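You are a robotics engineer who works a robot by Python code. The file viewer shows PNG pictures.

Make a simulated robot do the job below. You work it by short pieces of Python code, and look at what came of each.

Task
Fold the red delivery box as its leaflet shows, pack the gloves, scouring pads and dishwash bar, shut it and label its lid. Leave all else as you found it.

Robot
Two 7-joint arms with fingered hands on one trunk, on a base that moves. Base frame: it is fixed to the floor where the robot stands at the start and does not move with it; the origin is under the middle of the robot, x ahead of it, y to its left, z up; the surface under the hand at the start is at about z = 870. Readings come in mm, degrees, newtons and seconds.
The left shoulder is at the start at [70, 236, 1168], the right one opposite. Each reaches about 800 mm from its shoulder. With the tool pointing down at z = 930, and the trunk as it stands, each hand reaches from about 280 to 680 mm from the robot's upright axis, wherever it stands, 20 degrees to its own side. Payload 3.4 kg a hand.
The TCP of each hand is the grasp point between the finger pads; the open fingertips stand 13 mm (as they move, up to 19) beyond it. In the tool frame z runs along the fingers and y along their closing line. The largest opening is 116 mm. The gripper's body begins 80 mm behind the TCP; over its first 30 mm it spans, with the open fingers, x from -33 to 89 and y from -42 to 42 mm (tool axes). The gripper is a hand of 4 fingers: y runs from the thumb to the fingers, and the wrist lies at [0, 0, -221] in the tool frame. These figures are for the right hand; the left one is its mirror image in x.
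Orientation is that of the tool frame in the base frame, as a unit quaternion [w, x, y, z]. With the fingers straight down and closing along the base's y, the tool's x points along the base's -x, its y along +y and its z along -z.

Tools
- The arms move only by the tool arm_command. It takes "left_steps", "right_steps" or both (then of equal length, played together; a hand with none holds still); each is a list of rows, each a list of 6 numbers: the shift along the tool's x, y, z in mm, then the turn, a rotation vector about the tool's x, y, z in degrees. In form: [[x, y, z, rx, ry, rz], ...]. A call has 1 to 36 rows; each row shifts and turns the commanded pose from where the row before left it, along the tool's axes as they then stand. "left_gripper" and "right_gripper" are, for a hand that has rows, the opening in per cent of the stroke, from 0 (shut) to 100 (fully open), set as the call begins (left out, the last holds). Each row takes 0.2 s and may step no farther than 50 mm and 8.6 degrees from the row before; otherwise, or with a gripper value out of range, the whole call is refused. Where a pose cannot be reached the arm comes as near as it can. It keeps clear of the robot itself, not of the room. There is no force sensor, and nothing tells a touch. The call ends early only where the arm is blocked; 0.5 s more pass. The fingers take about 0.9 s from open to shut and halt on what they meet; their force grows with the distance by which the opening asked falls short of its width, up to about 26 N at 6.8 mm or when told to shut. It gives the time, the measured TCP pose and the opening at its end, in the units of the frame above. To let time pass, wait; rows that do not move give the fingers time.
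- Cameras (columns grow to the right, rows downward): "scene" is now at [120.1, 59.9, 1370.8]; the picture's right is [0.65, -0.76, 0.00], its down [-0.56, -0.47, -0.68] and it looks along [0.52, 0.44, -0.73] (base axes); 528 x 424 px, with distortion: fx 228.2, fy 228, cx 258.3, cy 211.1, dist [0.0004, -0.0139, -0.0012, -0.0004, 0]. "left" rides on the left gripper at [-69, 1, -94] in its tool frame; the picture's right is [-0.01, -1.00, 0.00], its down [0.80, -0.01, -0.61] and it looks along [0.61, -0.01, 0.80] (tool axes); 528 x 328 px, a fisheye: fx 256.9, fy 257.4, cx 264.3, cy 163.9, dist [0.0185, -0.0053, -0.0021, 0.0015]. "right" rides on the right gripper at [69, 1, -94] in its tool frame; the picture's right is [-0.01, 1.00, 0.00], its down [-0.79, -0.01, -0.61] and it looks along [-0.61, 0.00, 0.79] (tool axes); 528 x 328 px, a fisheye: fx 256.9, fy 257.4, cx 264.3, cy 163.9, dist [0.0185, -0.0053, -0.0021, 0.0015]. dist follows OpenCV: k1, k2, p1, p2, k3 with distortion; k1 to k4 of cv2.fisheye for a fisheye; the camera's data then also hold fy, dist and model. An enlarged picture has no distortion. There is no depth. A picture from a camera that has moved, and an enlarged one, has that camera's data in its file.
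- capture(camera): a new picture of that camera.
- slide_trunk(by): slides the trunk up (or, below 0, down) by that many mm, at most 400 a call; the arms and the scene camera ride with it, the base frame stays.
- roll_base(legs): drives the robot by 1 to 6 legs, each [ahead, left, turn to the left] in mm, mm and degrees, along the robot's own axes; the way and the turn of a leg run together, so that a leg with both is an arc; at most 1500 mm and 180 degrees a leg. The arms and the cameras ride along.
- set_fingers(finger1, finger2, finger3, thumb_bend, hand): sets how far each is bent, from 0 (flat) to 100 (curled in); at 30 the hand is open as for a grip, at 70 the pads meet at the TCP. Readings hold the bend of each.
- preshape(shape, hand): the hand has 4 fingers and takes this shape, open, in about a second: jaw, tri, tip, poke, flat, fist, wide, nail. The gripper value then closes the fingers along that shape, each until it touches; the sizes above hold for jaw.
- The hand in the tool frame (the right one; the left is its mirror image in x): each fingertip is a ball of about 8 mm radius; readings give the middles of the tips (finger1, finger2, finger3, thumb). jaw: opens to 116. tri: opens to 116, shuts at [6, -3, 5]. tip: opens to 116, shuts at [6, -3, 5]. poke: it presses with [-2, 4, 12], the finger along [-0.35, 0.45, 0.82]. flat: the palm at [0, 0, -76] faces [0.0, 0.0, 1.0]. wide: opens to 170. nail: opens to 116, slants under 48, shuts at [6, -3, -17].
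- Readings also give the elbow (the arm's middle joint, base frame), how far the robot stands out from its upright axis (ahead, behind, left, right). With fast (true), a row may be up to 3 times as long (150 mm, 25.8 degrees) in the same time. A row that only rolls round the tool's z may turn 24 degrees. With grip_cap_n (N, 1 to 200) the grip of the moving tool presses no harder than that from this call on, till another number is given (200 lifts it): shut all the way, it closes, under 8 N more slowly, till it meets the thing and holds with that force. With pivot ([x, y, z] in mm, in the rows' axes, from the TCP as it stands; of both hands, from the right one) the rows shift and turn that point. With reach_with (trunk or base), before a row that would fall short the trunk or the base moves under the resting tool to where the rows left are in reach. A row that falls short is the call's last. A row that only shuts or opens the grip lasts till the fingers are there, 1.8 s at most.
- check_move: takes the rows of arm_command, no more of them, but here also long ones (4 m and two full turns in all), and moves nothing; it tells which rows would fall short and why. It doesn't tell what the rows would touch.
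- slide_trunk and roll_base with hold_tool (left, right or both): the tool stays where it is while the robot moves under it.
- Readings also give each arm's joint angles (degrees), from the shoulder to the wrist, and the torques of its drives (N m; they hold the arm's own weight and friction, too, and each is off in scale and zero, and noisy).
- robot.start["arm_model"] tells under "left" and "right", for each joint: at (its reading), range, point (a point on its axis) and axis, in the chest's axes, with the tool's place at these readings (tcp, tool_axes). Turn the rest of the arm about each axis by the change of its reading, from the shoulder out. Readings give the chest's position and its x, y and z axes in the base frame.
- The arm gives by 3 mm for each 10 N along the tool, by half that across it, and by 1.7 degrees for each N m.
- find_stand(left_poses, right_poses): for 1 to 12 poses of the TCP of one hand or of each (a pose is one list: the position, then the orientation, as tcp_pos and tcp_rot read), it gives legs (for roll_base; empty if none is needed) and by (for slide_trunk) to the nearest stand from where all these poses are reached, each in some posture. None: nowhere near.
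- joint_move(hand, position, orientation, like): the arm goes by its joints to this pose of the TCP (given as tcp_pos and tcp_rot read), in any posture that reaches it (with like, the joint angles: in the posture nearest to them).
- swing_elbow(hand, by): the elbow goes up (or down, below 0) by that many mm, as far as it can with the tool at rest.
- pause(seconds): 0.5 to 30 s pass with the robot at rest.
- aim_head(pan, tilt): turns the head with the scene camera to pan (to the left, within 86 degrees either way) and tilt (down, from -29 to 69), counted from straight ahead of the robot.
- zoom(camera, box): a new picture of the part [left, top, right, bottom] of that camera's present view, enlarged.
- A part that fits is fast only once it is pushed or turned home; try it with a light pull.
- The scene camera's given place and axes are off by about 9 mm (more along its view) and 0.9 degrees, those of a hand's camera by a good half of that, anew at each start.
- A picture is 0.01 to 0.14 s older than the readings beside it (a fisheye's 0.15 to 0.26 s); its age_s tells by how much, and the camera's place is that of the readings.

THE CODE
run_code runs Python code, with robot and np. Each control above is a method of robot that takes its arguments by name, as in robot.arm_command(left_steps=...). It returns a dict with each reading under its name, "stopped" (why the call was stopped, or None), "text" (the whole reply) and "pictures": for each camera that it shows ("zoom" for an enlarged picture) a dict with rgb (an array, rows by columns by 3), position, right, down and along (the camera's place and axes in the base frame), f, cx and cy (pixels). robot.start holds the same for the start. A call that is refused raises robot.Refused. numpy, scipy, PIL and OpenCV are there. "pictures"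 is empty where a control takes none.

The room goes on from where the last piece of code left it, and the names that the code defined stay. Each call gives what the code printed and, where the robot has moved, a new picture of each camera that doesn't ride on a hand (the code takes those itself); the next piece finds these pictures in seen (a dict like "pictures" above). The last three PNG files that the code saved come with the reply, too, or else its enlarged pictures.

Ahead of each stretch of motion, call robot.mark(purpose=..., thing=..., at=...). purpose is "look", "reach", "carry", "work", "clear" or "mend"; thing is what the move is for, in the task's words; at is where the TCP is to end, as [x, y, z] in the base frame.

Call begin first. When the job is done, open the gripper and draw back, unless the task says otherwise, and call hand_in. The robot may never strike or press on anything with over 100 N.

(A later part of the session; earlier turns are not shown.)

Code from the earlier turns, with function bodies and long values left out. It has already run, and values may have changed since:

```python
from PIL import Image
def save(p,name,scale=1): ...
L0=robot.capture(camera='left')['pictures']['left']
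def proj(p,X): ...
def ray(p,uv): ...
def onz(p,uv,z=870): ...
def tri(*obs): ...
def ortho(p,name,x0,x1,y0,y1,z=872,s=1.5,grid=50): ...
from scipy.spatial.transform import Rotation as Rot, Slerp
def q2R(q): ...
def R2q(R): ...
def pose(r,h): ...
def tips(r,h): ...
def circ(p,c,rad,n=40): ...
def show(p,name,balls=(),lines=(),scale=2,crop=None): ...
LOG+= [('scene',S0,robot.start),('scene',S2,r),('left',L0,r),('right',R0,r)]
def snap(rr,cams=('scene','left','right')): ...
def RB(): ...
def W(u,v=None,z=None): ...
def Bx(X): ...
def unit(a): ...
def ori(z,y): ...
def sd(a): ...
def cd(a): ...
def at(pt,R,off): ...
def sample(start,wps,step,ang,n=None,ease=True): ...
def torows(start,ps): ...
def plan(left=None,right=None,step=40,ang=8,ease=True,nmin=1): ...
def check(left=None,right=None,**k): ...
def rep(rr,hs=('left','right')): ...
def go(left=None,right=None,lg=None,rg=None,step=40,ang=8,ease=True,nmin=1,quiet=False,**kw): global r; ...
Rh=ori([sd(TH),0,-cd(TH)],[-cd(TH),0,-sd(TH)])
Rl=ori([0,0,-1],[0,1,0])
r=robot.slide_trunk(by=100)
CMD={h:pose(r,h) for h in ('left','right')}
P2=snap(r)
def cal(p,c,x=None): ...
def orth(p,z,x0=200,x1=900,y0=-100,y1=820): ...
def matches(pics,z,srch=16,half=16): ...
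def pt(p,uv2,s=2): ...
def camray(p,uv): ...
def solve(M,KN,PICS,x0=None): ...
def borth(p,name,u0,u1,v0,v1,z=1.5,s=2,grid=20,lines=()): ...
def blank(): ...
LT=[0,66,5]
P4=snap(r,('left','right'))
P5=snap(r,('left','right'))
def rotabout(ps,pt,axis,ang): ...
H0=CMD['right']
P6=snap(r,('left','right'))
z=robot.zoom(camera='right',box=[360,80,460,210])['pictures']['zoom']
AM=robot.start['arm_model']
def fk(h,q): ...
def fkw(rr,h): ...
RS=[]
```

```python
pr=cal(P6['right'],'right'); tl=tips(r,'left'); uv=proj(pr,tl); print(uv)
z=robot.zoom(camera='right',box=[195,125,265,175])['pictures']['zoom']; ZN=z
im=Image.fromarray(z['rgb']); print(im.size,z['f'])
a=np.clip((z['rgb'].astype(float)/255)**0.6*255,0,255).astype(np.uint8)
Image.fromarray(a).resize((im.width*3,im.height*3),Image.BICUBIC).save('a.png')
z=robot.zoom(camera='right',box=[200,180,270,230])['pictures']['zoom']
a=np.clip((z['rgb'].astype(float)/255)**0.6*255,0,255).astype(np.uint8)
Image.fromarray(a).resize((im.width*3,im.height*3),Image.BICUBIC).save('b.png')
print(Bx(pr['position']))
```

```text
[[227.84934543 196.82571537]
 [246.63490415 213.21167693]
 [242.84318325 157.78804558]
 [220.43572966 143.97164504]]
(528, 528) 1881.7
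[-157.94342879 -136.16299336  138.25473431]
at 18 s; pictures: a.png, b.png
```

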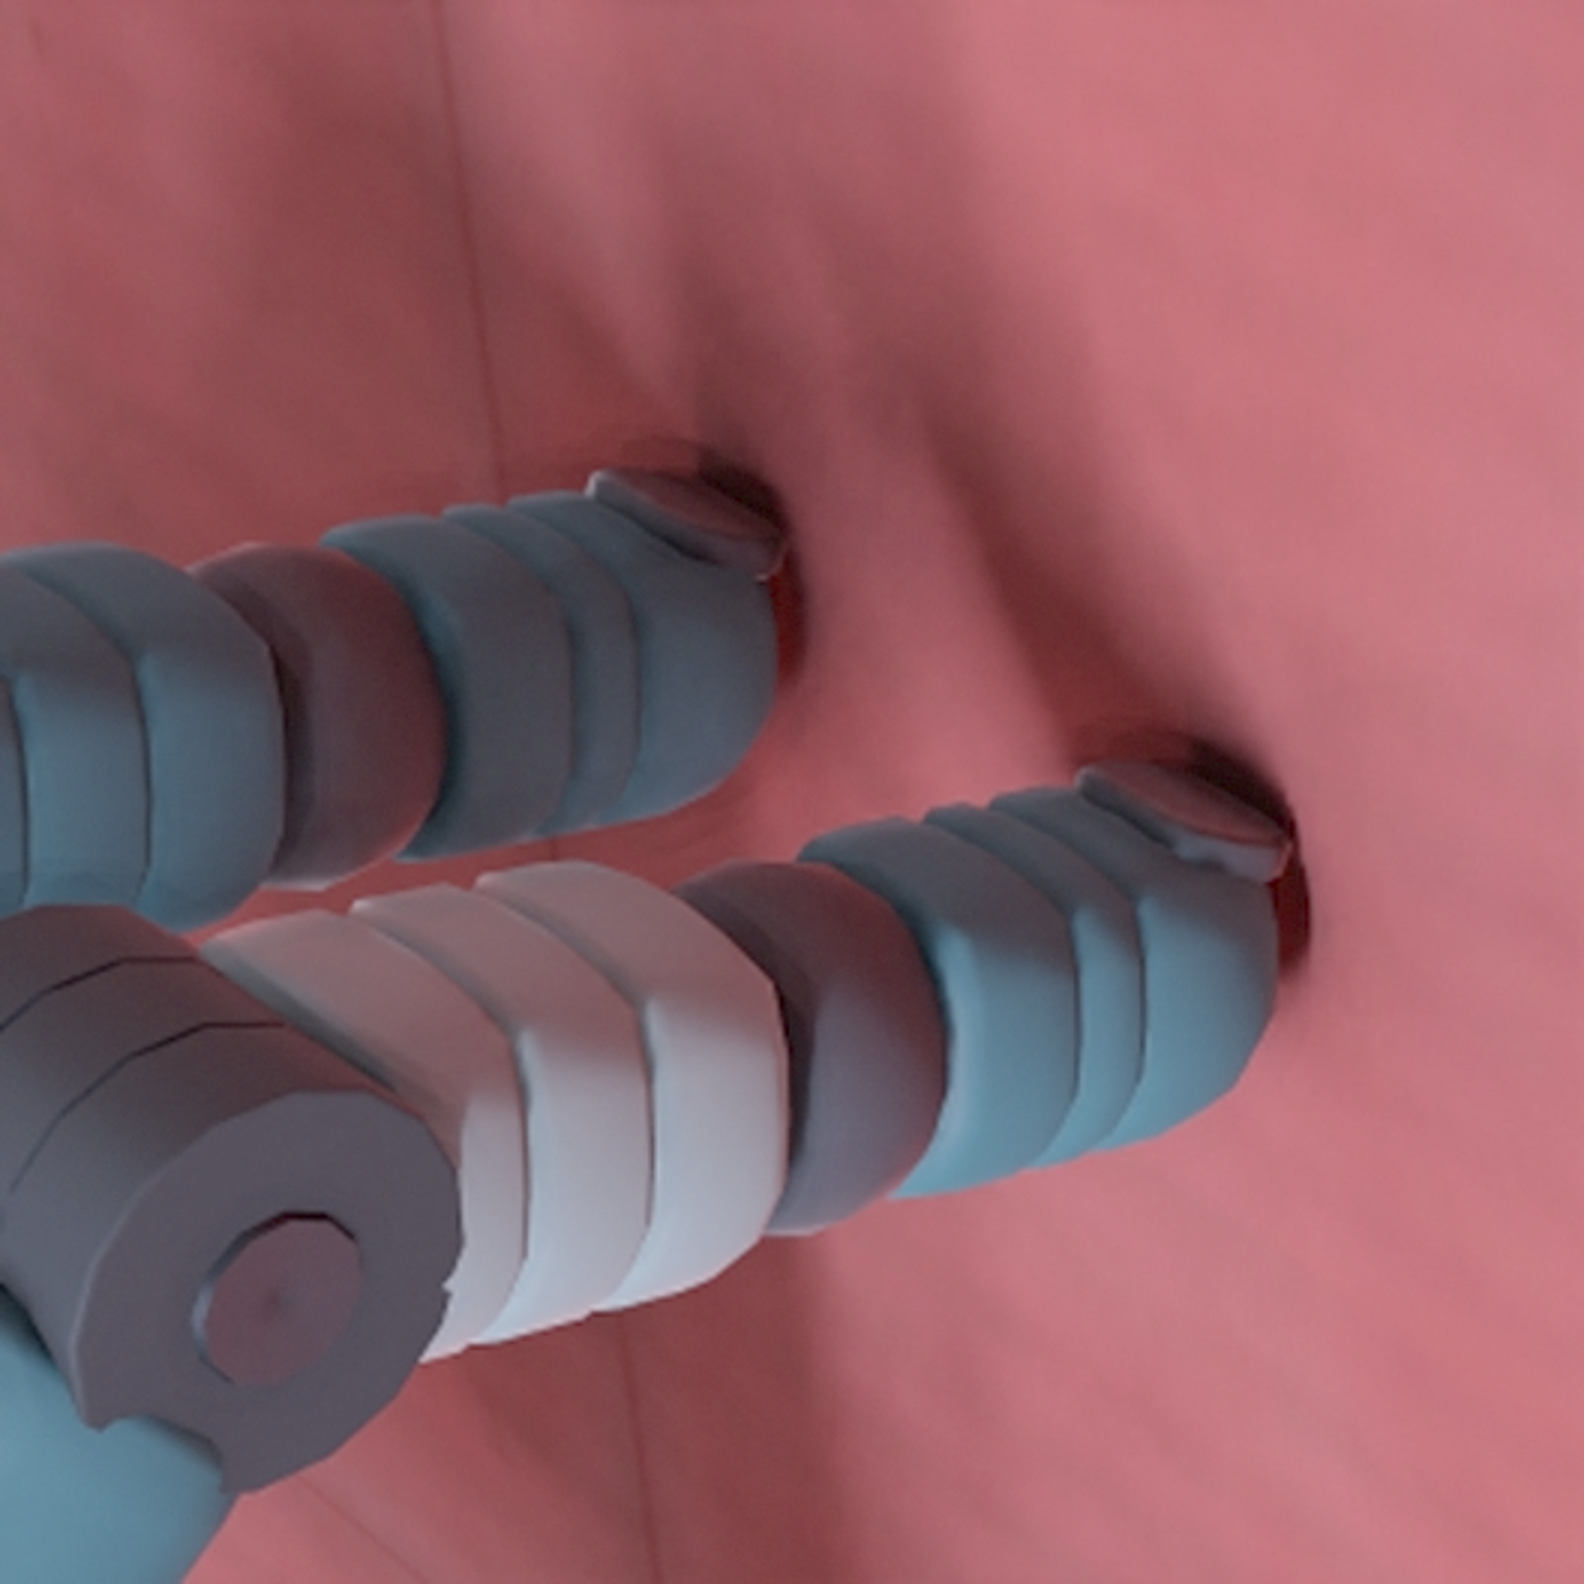

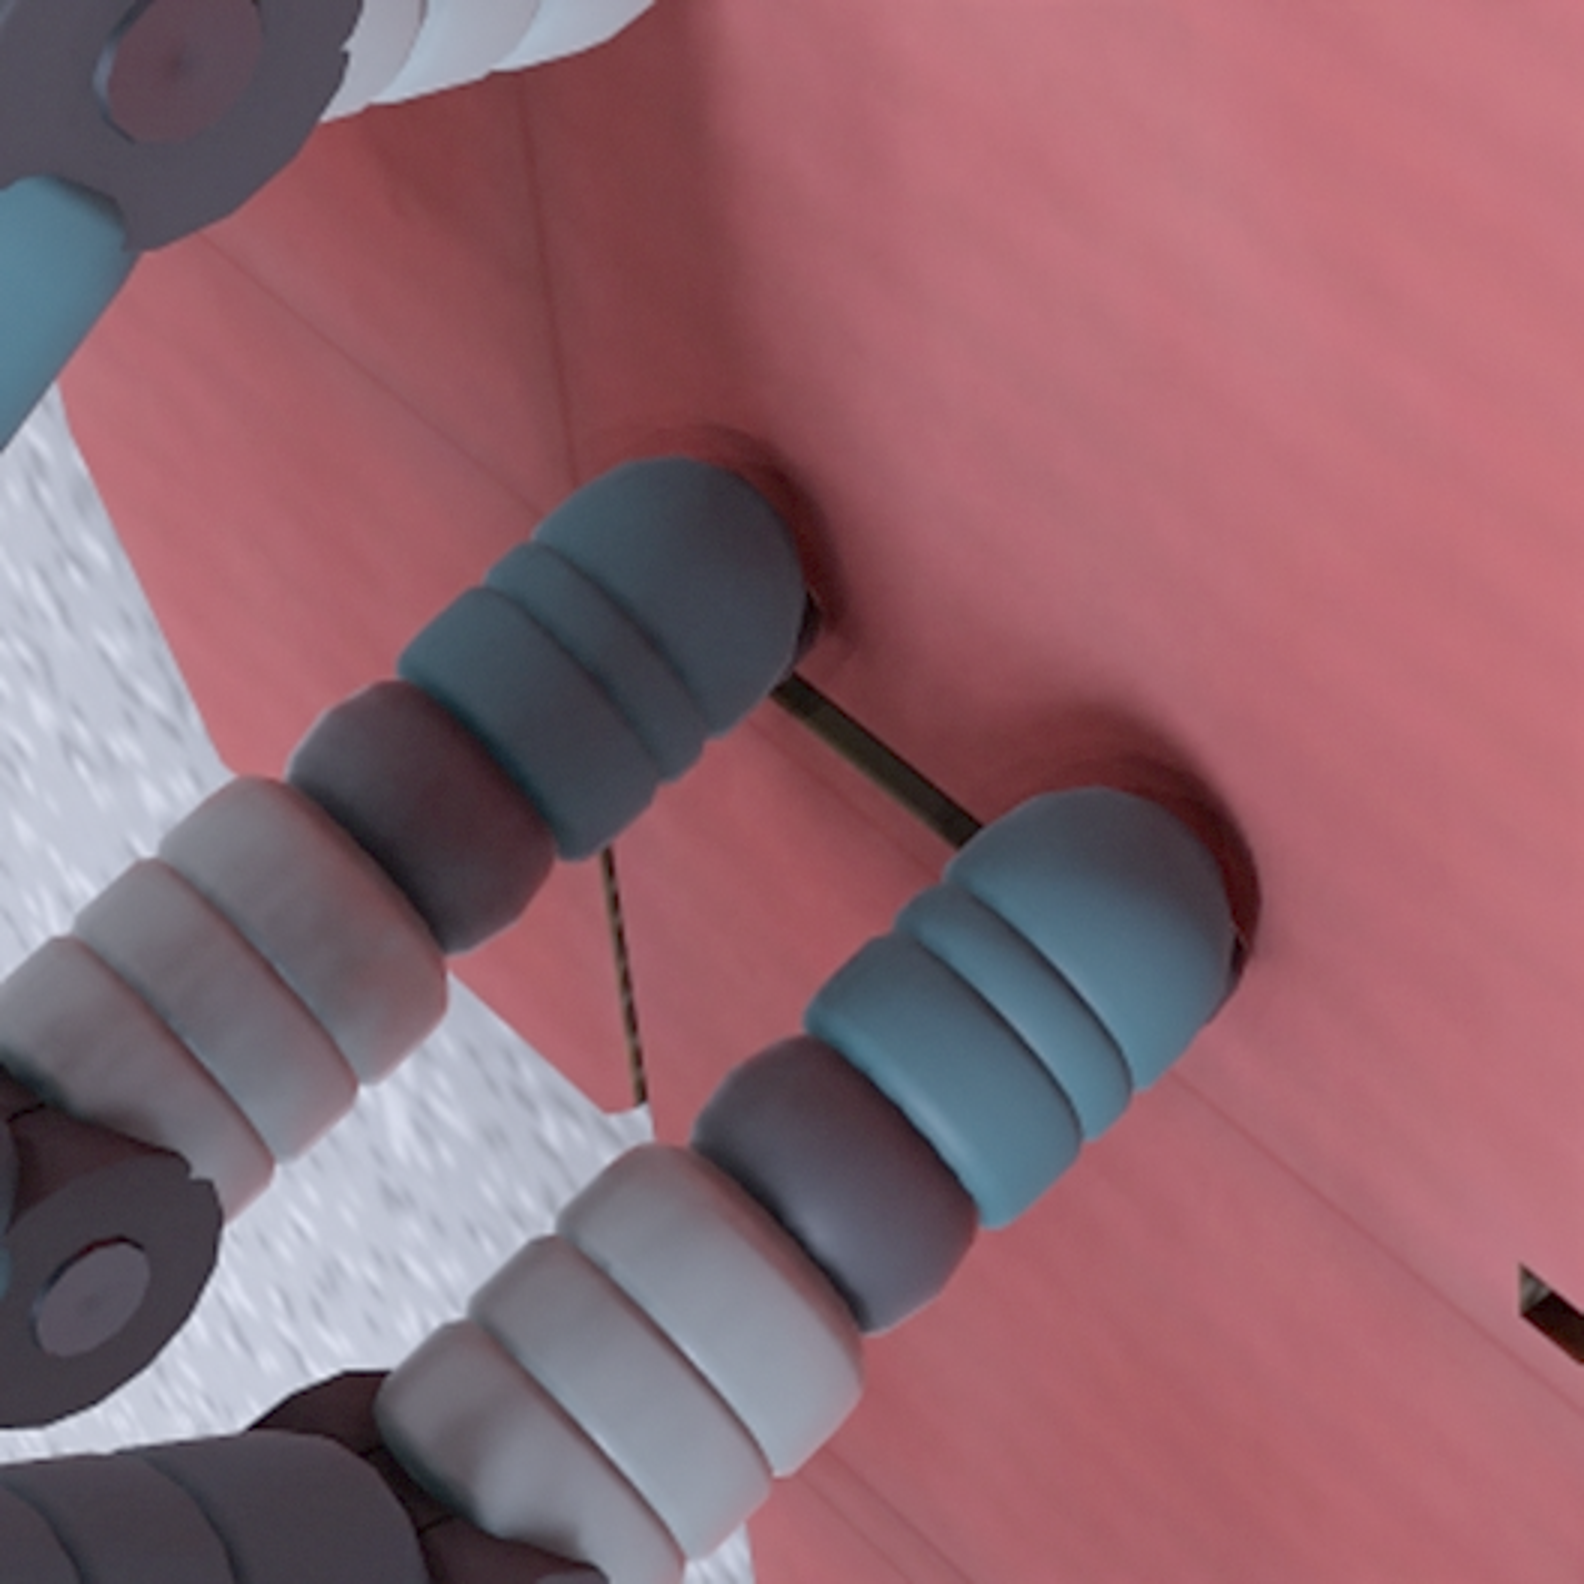

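```python
robot.mark(purpose='mend',thing='front wall of the red delivery box',at=[float(x) for x in at([-138,-68,4],Rh,LT)[0]])
TH=50
Rh=ori([sd(TH),0,-cd(TH)],[-cd(TH),0,-sd(TH)])
def wt(rr,h):
    A,P,p,R=fkw(rr,h); g=np.array([A[j]@np.cross(R[:,2],[0,0,1.]) for j in (4,5)])
    t=np.array(rr[h+'_joint torques'][4:6])-0.8*g+np.array([0.08,-0.05])
    Mm=t[0]*A[4]+t[1]*A[5]
    return t.round(2),(-Mm@RB()).round(2)
go(right=[at([-146,-68,14],Rh,LT),at([-146,-68,4],Rh,LT)],step=8); print(wt(r,'right'))
z=robot.zoom(camera='right',box=[360,80,460,210])['pictures']['zoom']; save(z,'a.png',1.5)
go(right=[at([-138,-68,4],Rh,LT)],step=3,ease=False); print(wt(r,'right'))
z=robot.zoom(camera='right',box=[360,80,460,210])['pictures']['zoom']; save(z,'b.png',1.5)
P7=snap(r,('left','right'))
borth(cal(P7['right'],'right'),'c.png',-160,100,-200,150,s=3,grid=50,lines=blank())
```

```text
t 19.7 rows 4
right tcp [-109.6  -70.    59.3] err [-2.2 -2.   1.5] [-0.1  0.2  0.3] w 115.7 bend [31.0, 31.0, 30.0, 30.0] 
   tips [[-147.4, -88.6, 6.4], [-148.3, -51.4, 6.3], [-63.1, -51.0, 105.7], [-63.1, -88.1, 106.2]] 
   q [96.4, 13.3, -138.2, 128.7, 21.5, -85.1, -40.9] tau [9.12, 1.57, 5.25, 0.72, -0.32, -0.03, 0.1]
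(array([0.16, 0.38]), array([-0.09, -0.39, -0.09]))
t 20.8 rows 3
right tcp [-101.5  -70.1   59.3] err [-2.1 -2.1  1.5] [-0.1  0.6  0. ] w 115.8 bend [30.0, 30.0, 30.0, 30.0] 
   tips [[-141.7, -89.0, 6.2], [-142.2, -51.3, 5.6], [-54.6, -51.2, 105.4], [-54.7, -88.3, 105.9]] 
   q [93.7, 17.8, -134.7, 127.9, 20.0, -84.8, -46.5] tau [8.5, 1.64, 4.95, 0.02, -0.39, -0.09, 0.07]
(array([0.13, 0.28]), array([-0.08, -0.29, -0.08]))
at 21 s; pictures: scene, a.png, b.png, c.png
```

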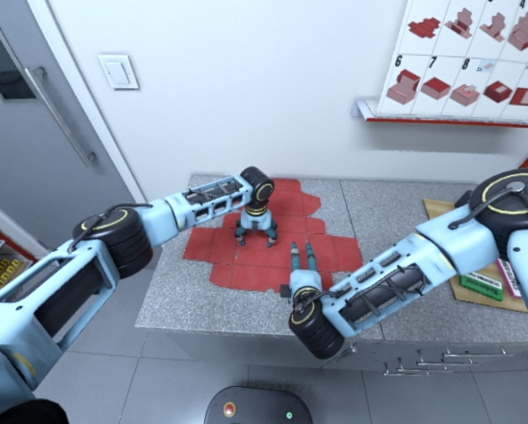

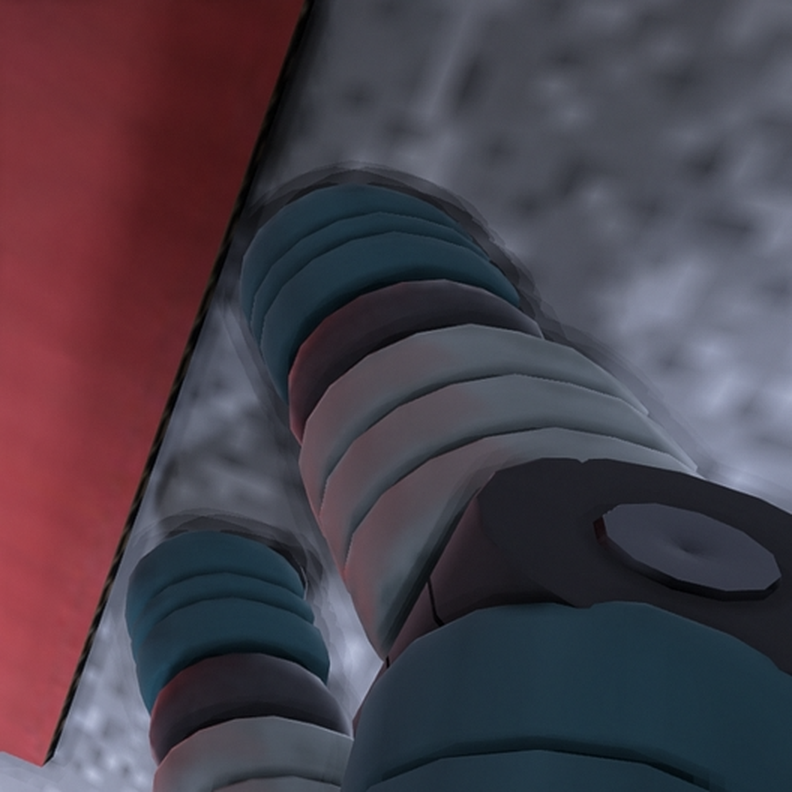

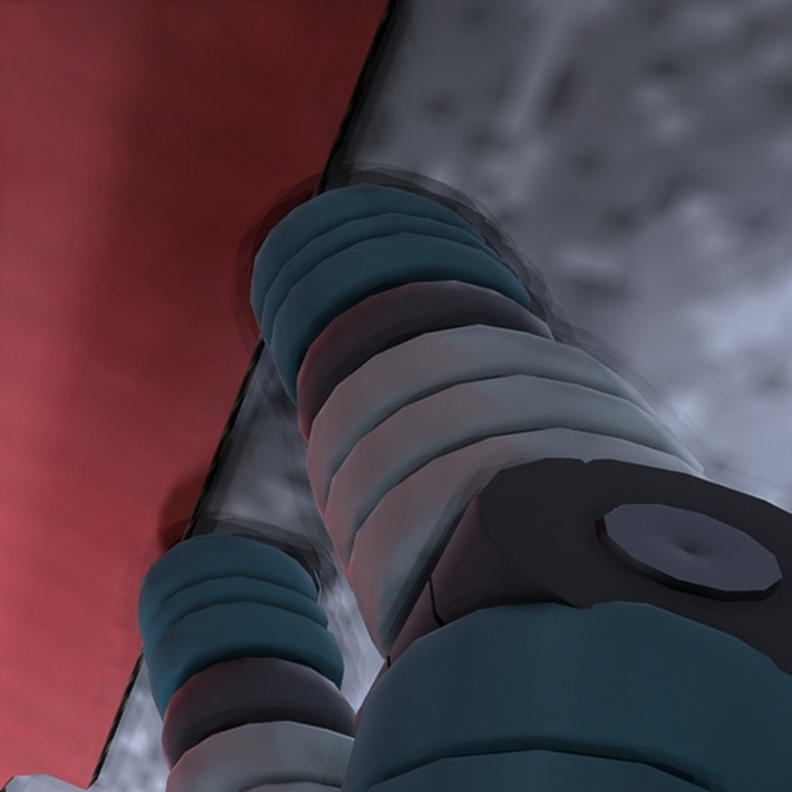

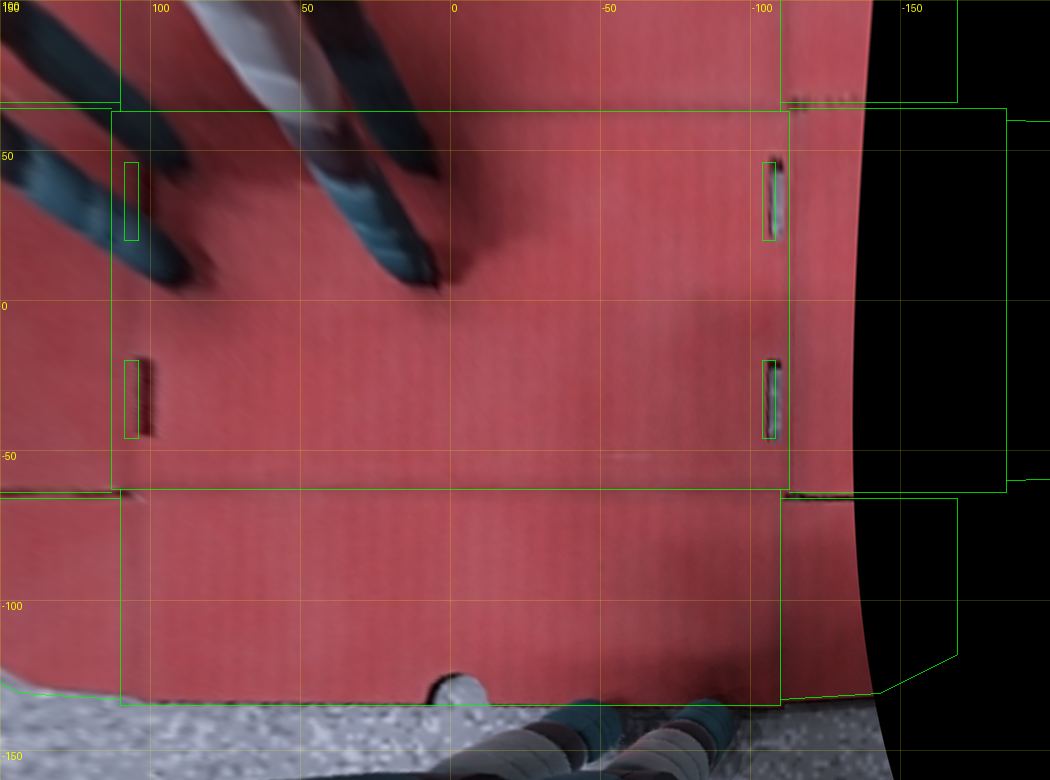

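```python
go(right=[at([-132,-68,4],Rh,LT)],step=2,ease=False); print(wt(r,'right'))
z=robot.zoom(camera='right',box=[360,80,460,210])['pictures']['zoom']; save(z,'b.png',2)
P8=snap(r,('left','right'))
borth(cal(P8['right'],'right'),'c.png',-160,100,-200,150,s=3,grid=50,lines=blank())
```

```text
t 22.0 rows 3
right tcp [-97.7 -69.8  60.2] err [-4.3 -1.8  2.4] [0.1 0.9 0.1] w 115.7 bend [30.0, 29.0, 30.0, 30.0] 
   tips [[-138.0, -87.8, 8.2], [-138.6, -50.8, 6.8], [-50.5, -51.1, 106.2], [-50.7, -88.2, 106.5]] 
   q [88.9, 22.2, -131.0, 127.0, 16.9, -85.2, -52.0] tau [9.0, 2.04, 5.25, -0.75, -0.64, -0.31, 0.05]
(array([-0.08,  0.01]), array([-0.03,  0.06, -0.05]))
at 22 s; pictures: scene, b.png, c.png
```

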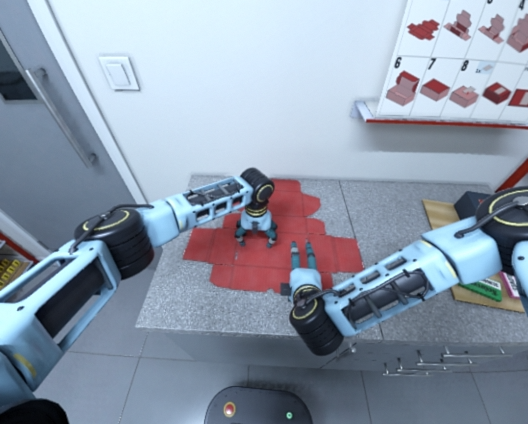

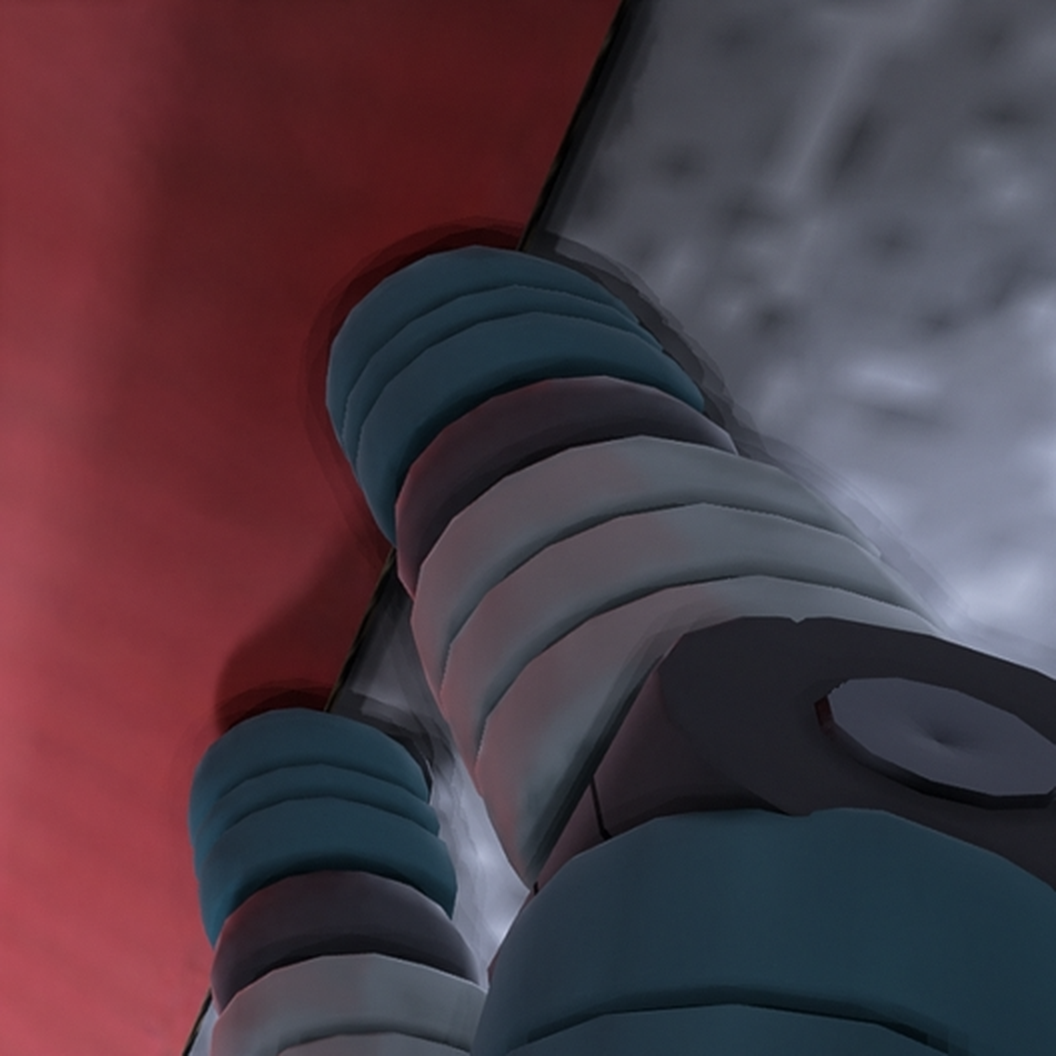

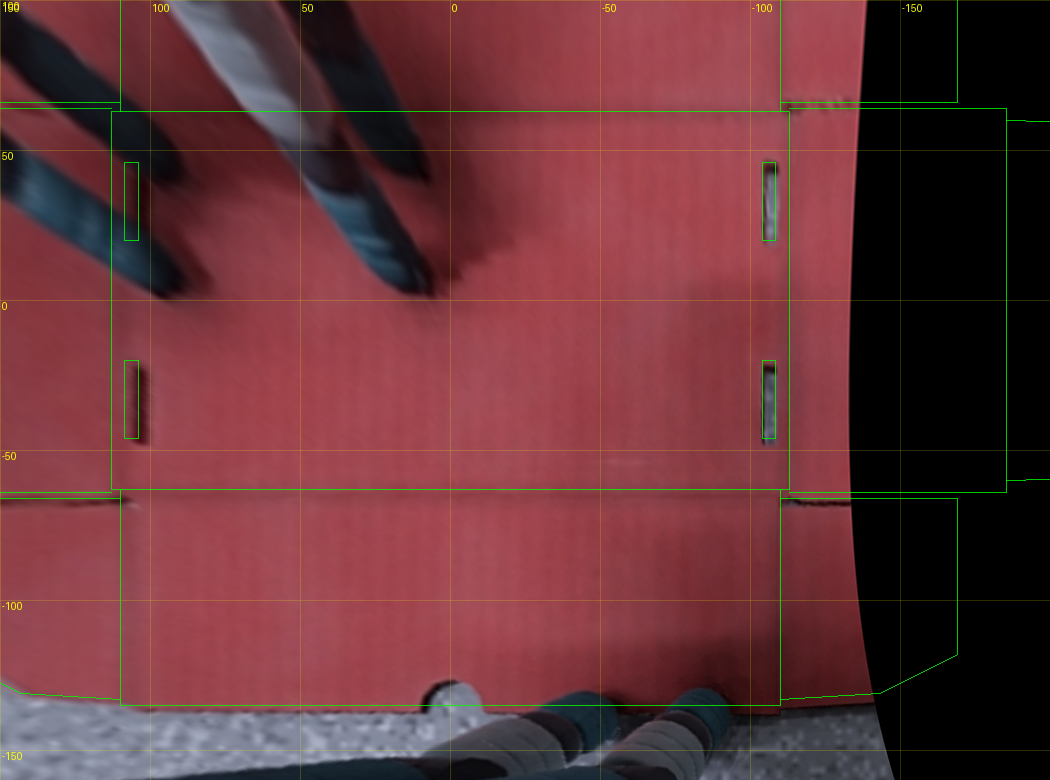

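```python
robot.mark(purpose='work',thing='front wall of the red delivery box',at=[float(x) for x in at([-130,-68,22],Rh,LT)[0]])
H0=rotabout(CMD['right'],[-134,-49,0],[1,0,0],-4)
go(right=[rotabout(H0,[-63,0,0],[0,1,0],a) for a in (2,4,8,12)],step=4,ease=False); print(wt(r,'right'))
P9=snap(r,('left','right'))
save(P9['right'],'a.png',2); save(P9['left'],'b.png',2)
z=robot.zoom(camera='right',box=[360,80,460,210])['pictures']['zoom']; save(z,'c.png',2)
```

```text
t 23.6 rows 5
right tcp [-81.7 -65.8  65.1] err [-1.2 -1.9  1.1] [-0.  -0.2 -0.1] w 116.1 bend [30.0, 30.0, 30.0, 30.0] 
   tips [[-129.9, -88.4, 21.6], [-131.3, -50.5, 19.5], [-26.9, -44.0, 99.9], [-26.5, -80.9, 102.8]] 
   q [92.8, 23.4, -124.5, 122.6, 35.3, -77.2, -65.1] tau [10.88, 1.49, 6.95, 0.25, -0.49, -0.15, 0.1]
(array([0.01, 0.06]), array([-0.04, -0.03, -0.03]))
at 24 s; pictures: scene, a.png, b.png, c.png
```

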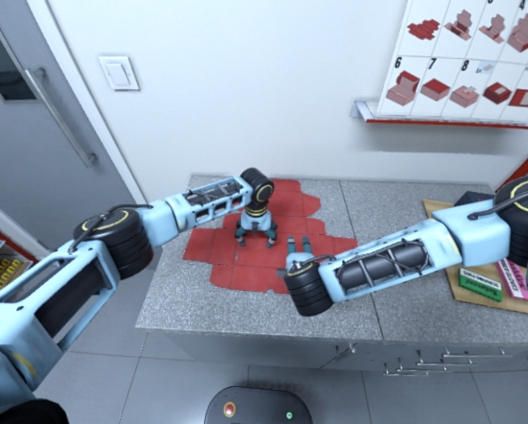

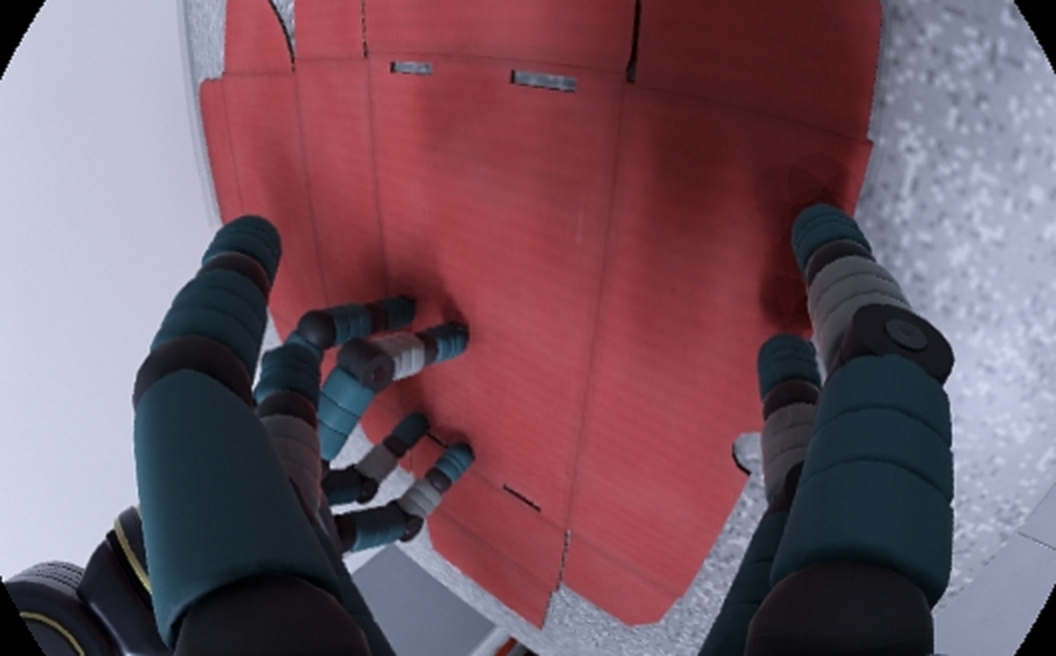

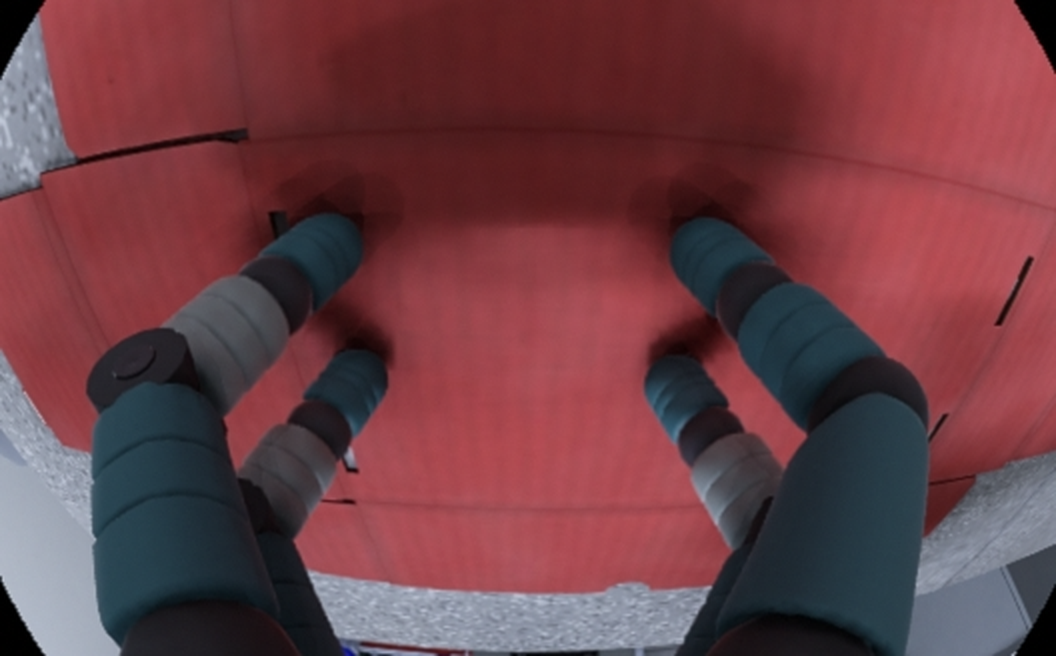

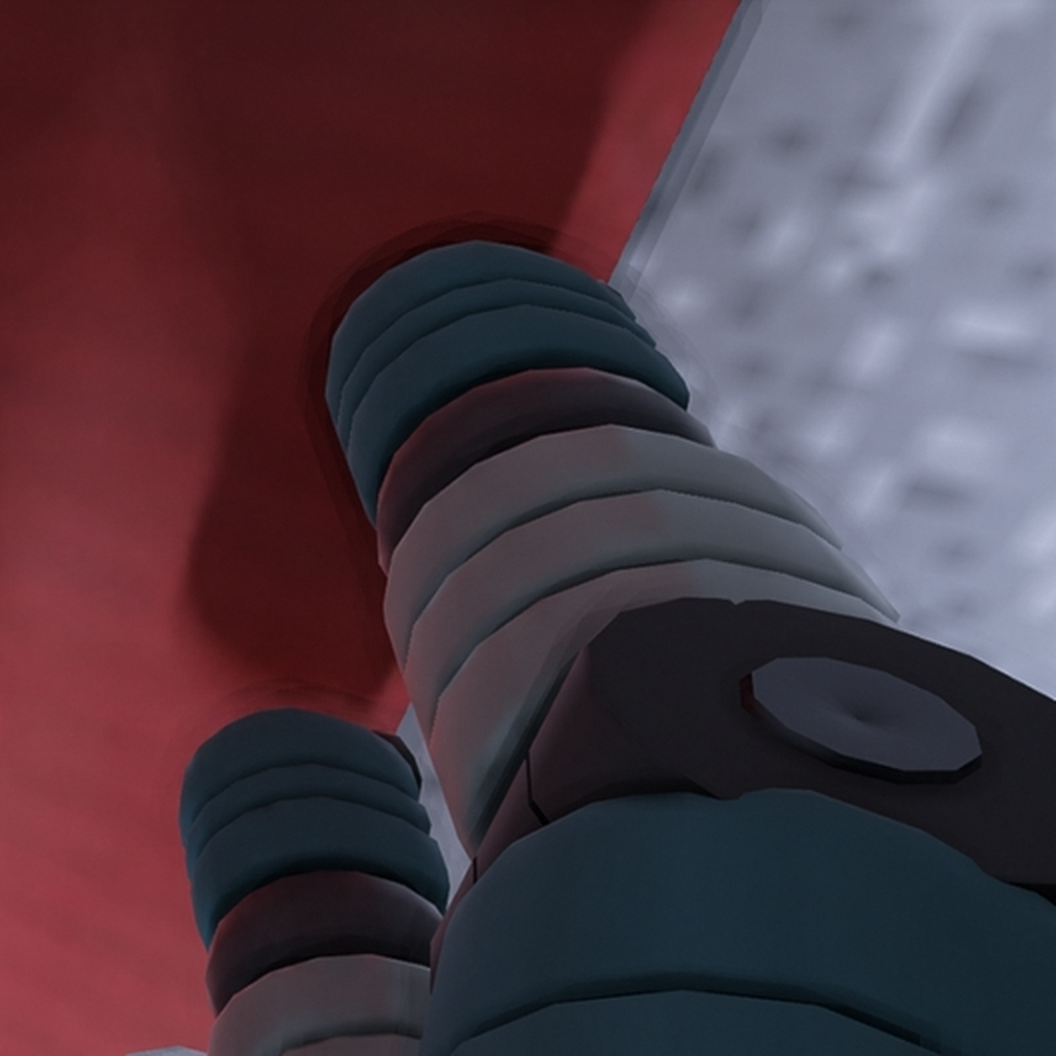

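```python
ZT=871.0
borth(cal(P2['right'],'right'),'a.png',-300,-100,-300,360,z=0,s=2,grid=20,lines=blank())
borth(cal(L0,'left'),'b.png',-300,-100,-300,360,z=0,s=2,grid=20,lines=blank())
zz=robot.zoom(camera='scene',box=[125,250,345,350])['pictures']['zoom']
borth(cal(zz,'scene'),'c.png',-300,-100,-300,360,z=0,s=2,grid=20,lines=blank())
```

```text
at 24 s; pictures: a.png, b.png, c.png
```

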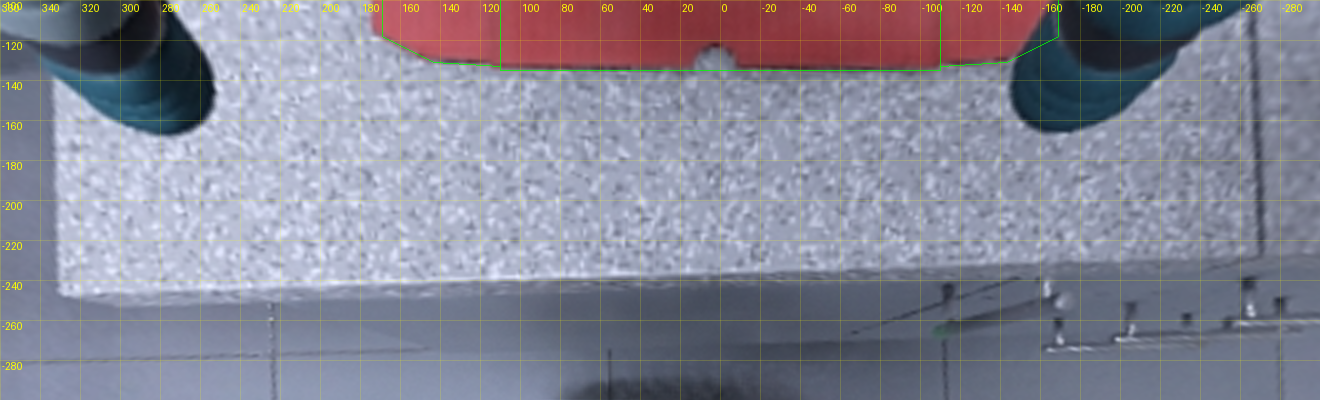

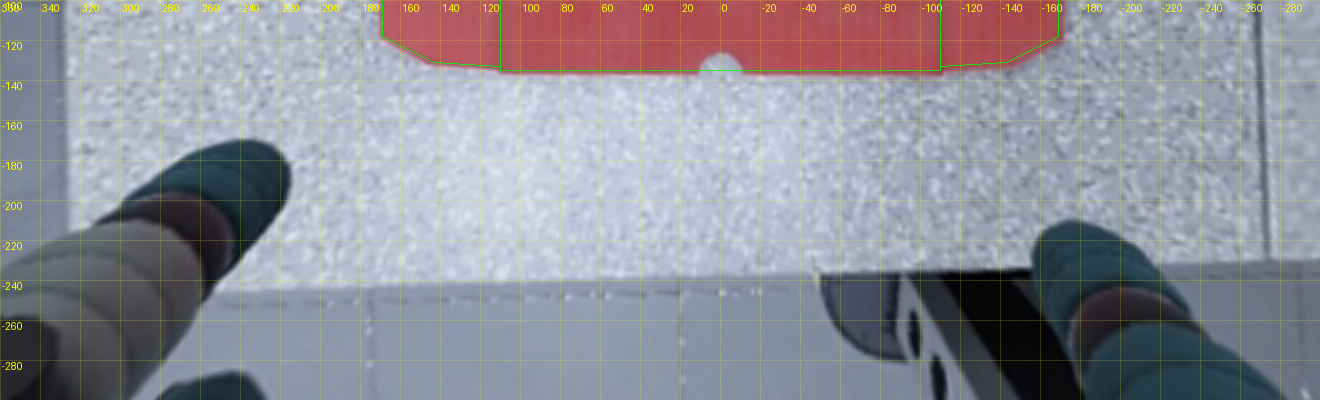

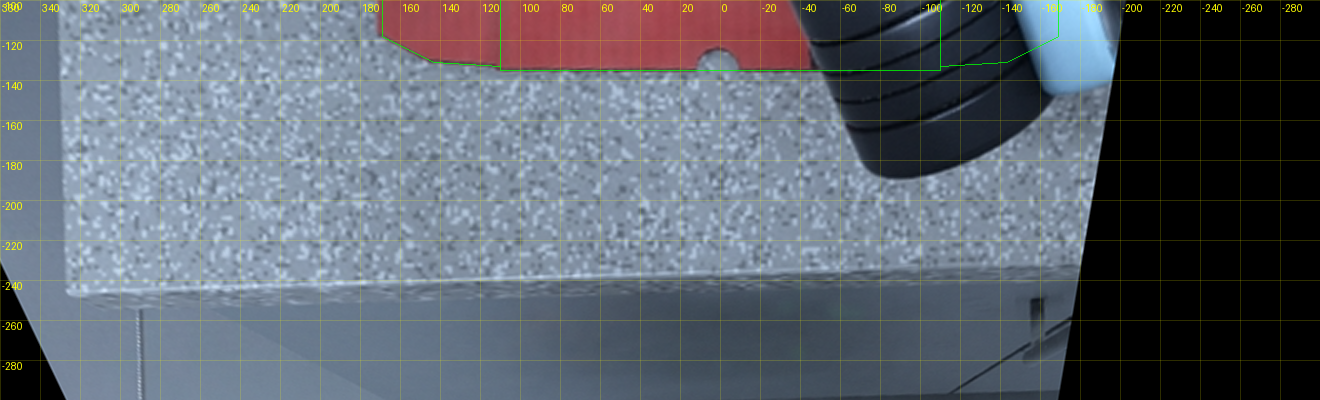

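```python
TH=72
Rh=ori([sd(TH),0,-cd(TH)],[-cd(TH),0,-sd(TH)])
Lp=CMD['left']; Lp=rotabout(Lp,[0,0,0],[0,0,1],0.2); Lp=(Lp[0]+RB()@[-40,0,0],Lp[1])
Rp=at([-195,-72,22],Rh,LT)
o=check(left=Lp,right=Rp,step=12)
robot.mark(purpose='work',thing='red delivery box blank, drawn to the counter edge',at=[float(x) for x in W(-183,52,14)])
if 'short' not in o['text']:
    go(left=Lp,right=Rp,step=12)
    P10=snap(r,('left','right'))
    save(P10['left'],'a.png',2)
    borth(cal(P10['right'],'right'),'c.png',-260,100,-200,150,s=2.5,grid=50,lines=blank())
```

```text
11 rows: every row is in reach
left fingertips at the last pose, as now bent (base frame): [[489.0, 543.0, 879.0], [451.0, 539.0, 879.0], [460.0, 460.0, 880.0], [497.0, 464.0, 879.0]]
right fingertips at the last pose, as now bent (base frame): [[309.0, 340.0, 894.0], [305.0, 378.0, 894.0], [345.0, 382.0, 1020.0], [349.0, 344.0, 1020.0]]
t 27.8 rows 11
left tcp [-13.6  51.9  16.2] err [ 0.6 -0.2  4.2] [ 0.   0.1 -0.1] w 63.0 bend [48.0, 48.0, 48.0, 48.0] 
   tips [[5.8, 92.2, 11.4], [-32.6, 91.5, 11.4], [-32.3, 11.9, 11.0], [6.2, 12.3, 11.7]] 
   q [64.5, 15.2, -82.0, 72.1, 66.3, -83.3, 146.7] tau [6.75, -0.69, 2.37, 2.94, 0.43, -0.22, 0.03]
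right tcp [-179.9  -74.    87.5] err [-0.5 -2.   1.2] [ 0.  -0.1  0.2] w 116.1 bend [30.0, 30.0, 30.0, 30.0] 
   tips [[-195.0, -93.0, 23.2], [-196.1, -55.0, 23.0], [-154.5, -55.2, 148.2], [-154.7, -92.3, 148.5]] 
   q [7.3, 38.9, -84.5, 131.1, -61.2, -87.1, -94.1] tau [2.15, 2.11, 3.12, 4.67, -0.96, 0.08, 0.12]
at 28 s; pictures: scene, a.png, c.png
```

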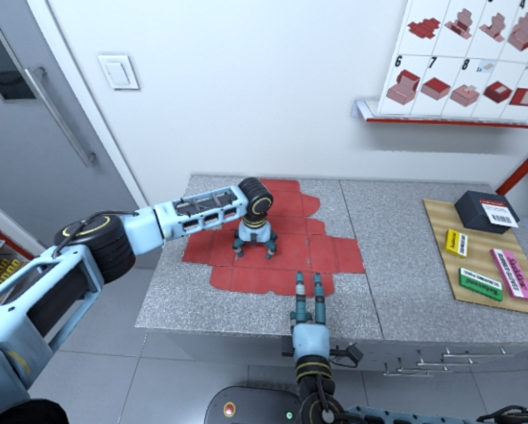

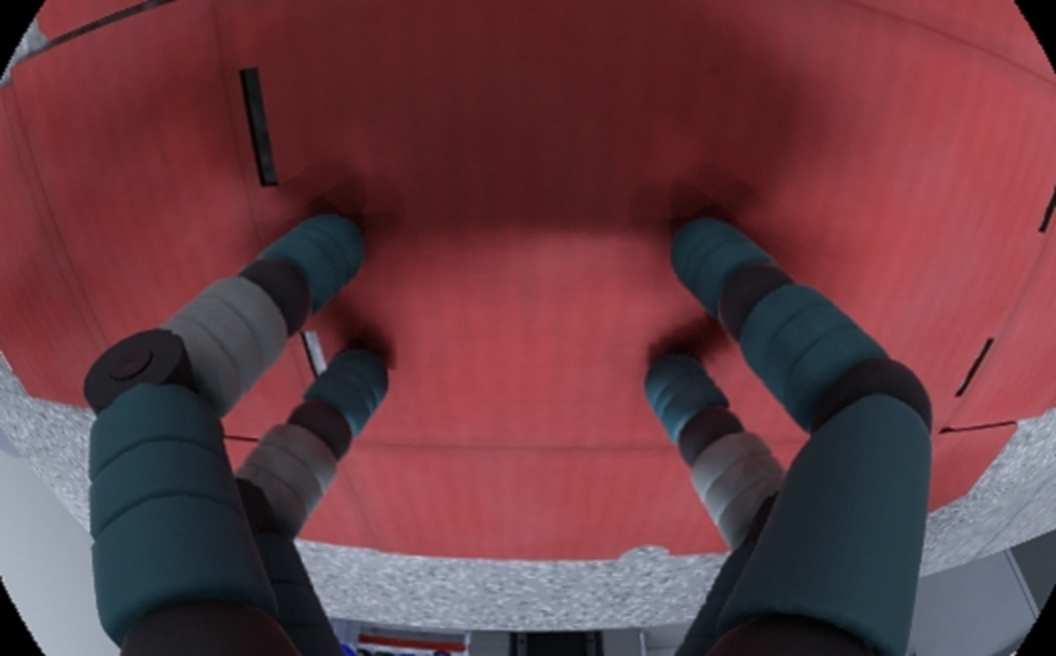

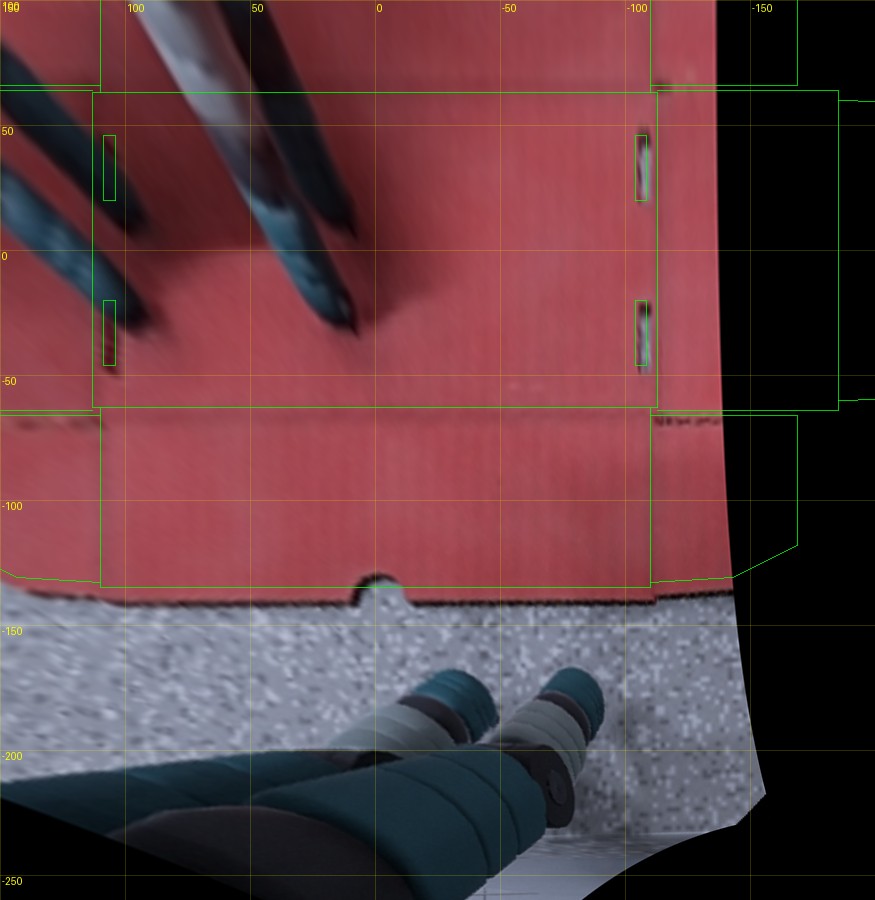

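```python
robot.mark(purpose='mend',thing='red delivery box blank',at=[float(x) for x in W(15,40,-5)])
r=robot.preshape(shape='wide',hand='left'); print(r['left_fingertips'],r['left_width'],r['left_bend']); rep(r,['left'])
z=robot.zoom(camera='right',box=[180,110,330,250])['pictures']['zoom']; save(z,'a.png',2)
```

```text
[[-18.4, 91.6, -11.9], [18.6, 92.8, -11.5], [19.6, -93.7, -12.1], [-19.5, -92.9, -12.8]] 168.3 [0.0, 0.0, 0.0, 4.0]
left tcp [-14.9  51.4  12.2] err [-0.7 -0.7  0.2] [ 0.   0.1 -0.1] w 168.3 bend [0.0, 0.0, 0.0, 4.0] 
   tips [[3.3, 143.1, 24.1], [-33.7, 144.2, 23.7], [-34.3, -42.3, 24.3], [4.8, -41.4, 25.0]] 
   q [64.2, 15.3, -82.2, 72.2, 66.1, -83.1, 146.8] tau [10.12, -0.52, 5.26, 3.0, -0.1, -0.03, 0.03]
at 29 s; pictures: scene, a.png
```

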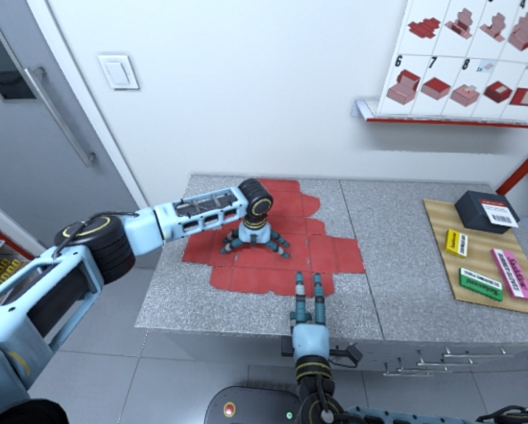

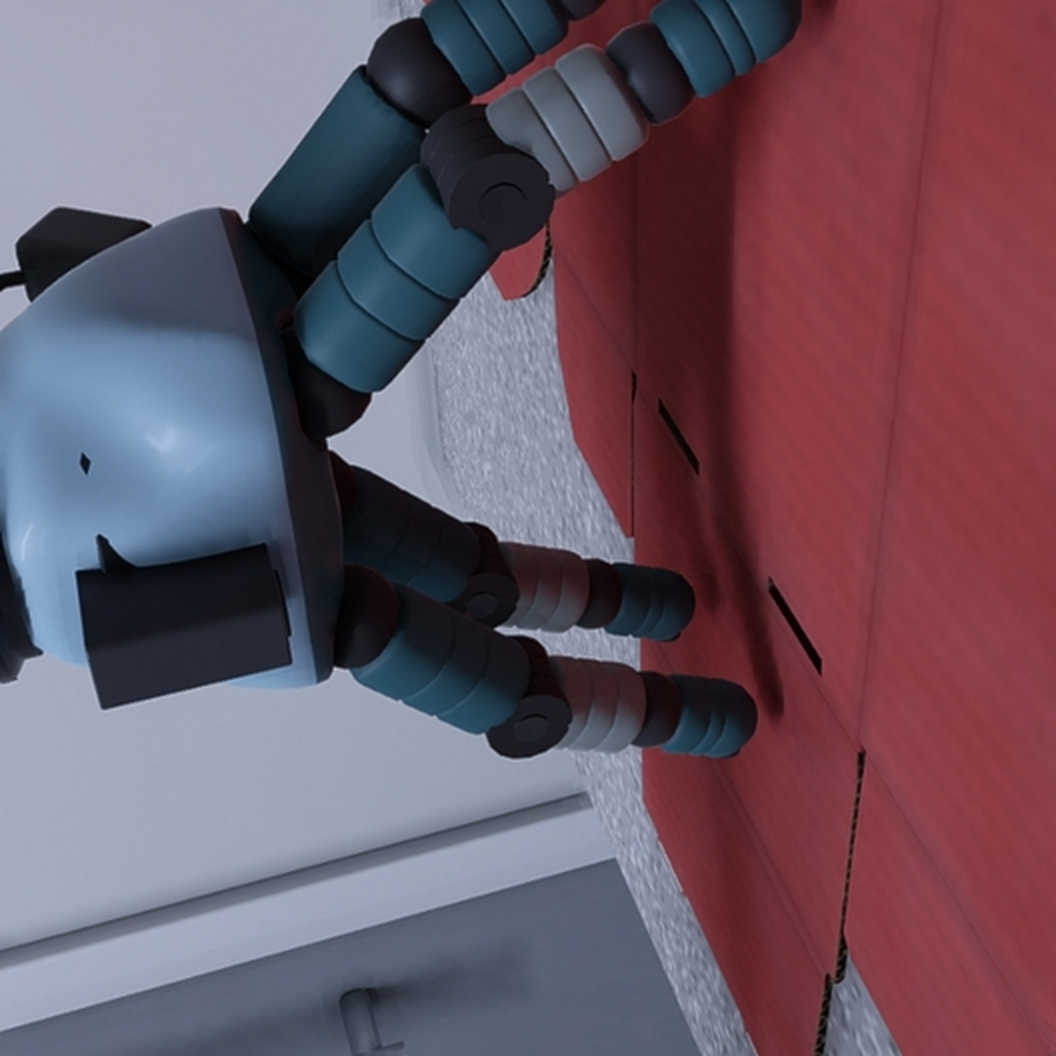

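```python
robot.mark(purpose='work',thing='red delivery box blank, drawn to the counter edge',at=[float(x) for x in W(-189,45,-6)])
go(left=[at([15,45,6],Rl,[0,0,0]),at([15,45,-6.5],Rl,[0,0,0])],step=12)
A=robot.capture(camera='left')['pictures']['left']
Lp=rotabout(CMD['left'],[-5,0,0],[0,0,1],1.7); Lp=(Lp[0]+RB()@[-30,0,0],Lp[1])
go(left=Lp,step=10)
P11=snap(r,('left','right'))
save(A,'a.png',2); save(P11['left'],'b.png',2)
borth(cal(P11['right'],'right'),'c.png',-260,100,-200,150,s=2.5,grid=50,lines=blank())
```

```text
t 30.1 rows 5
left tcp [13.4 44.5 -4.5] err [-1.6 -0.5  2. ] [0.  0.1 0. ] w 169.9 bend [0.0, 0.0, 0.0, 0.0] 
   tips [[32.8, 138.8, 9.8], [-5.4, 138.9, 10.2], [-5.3, -50.8, 9.4], [32.0, -50.7, 9.6]] 
   q [64.2, 8.1, -81.6, 57.4, 66.0, -80.1, 139.6] tau [9.59, -1.33, 3.45, 2.57, -0.16, 0.03, 0.06]
t 31.4 rows 4
left tcp [-16.9  46.   -3.9] err [-0.5  0.4  2.6] [-0.2 -0.1 -0.1] w 169.6 bend [0.0, 0.0, 0.0, 0.0] 
   tips [[-0.6, 140.6, 9.7], [-38.3, 141.5, 9.9], [-33.0, -47.5, 8.3], [4.3, -48.6, 10.6]] 
   q [63.3, 13.9, -83.7, 70.1, 65.5, -80.7, 148.5] tau [8.13, -1.12, 3.73, 2.36, 0.14, -0.02, -0.06]
at 31 s; pictures: scene, a.png, b.png, c.png
```

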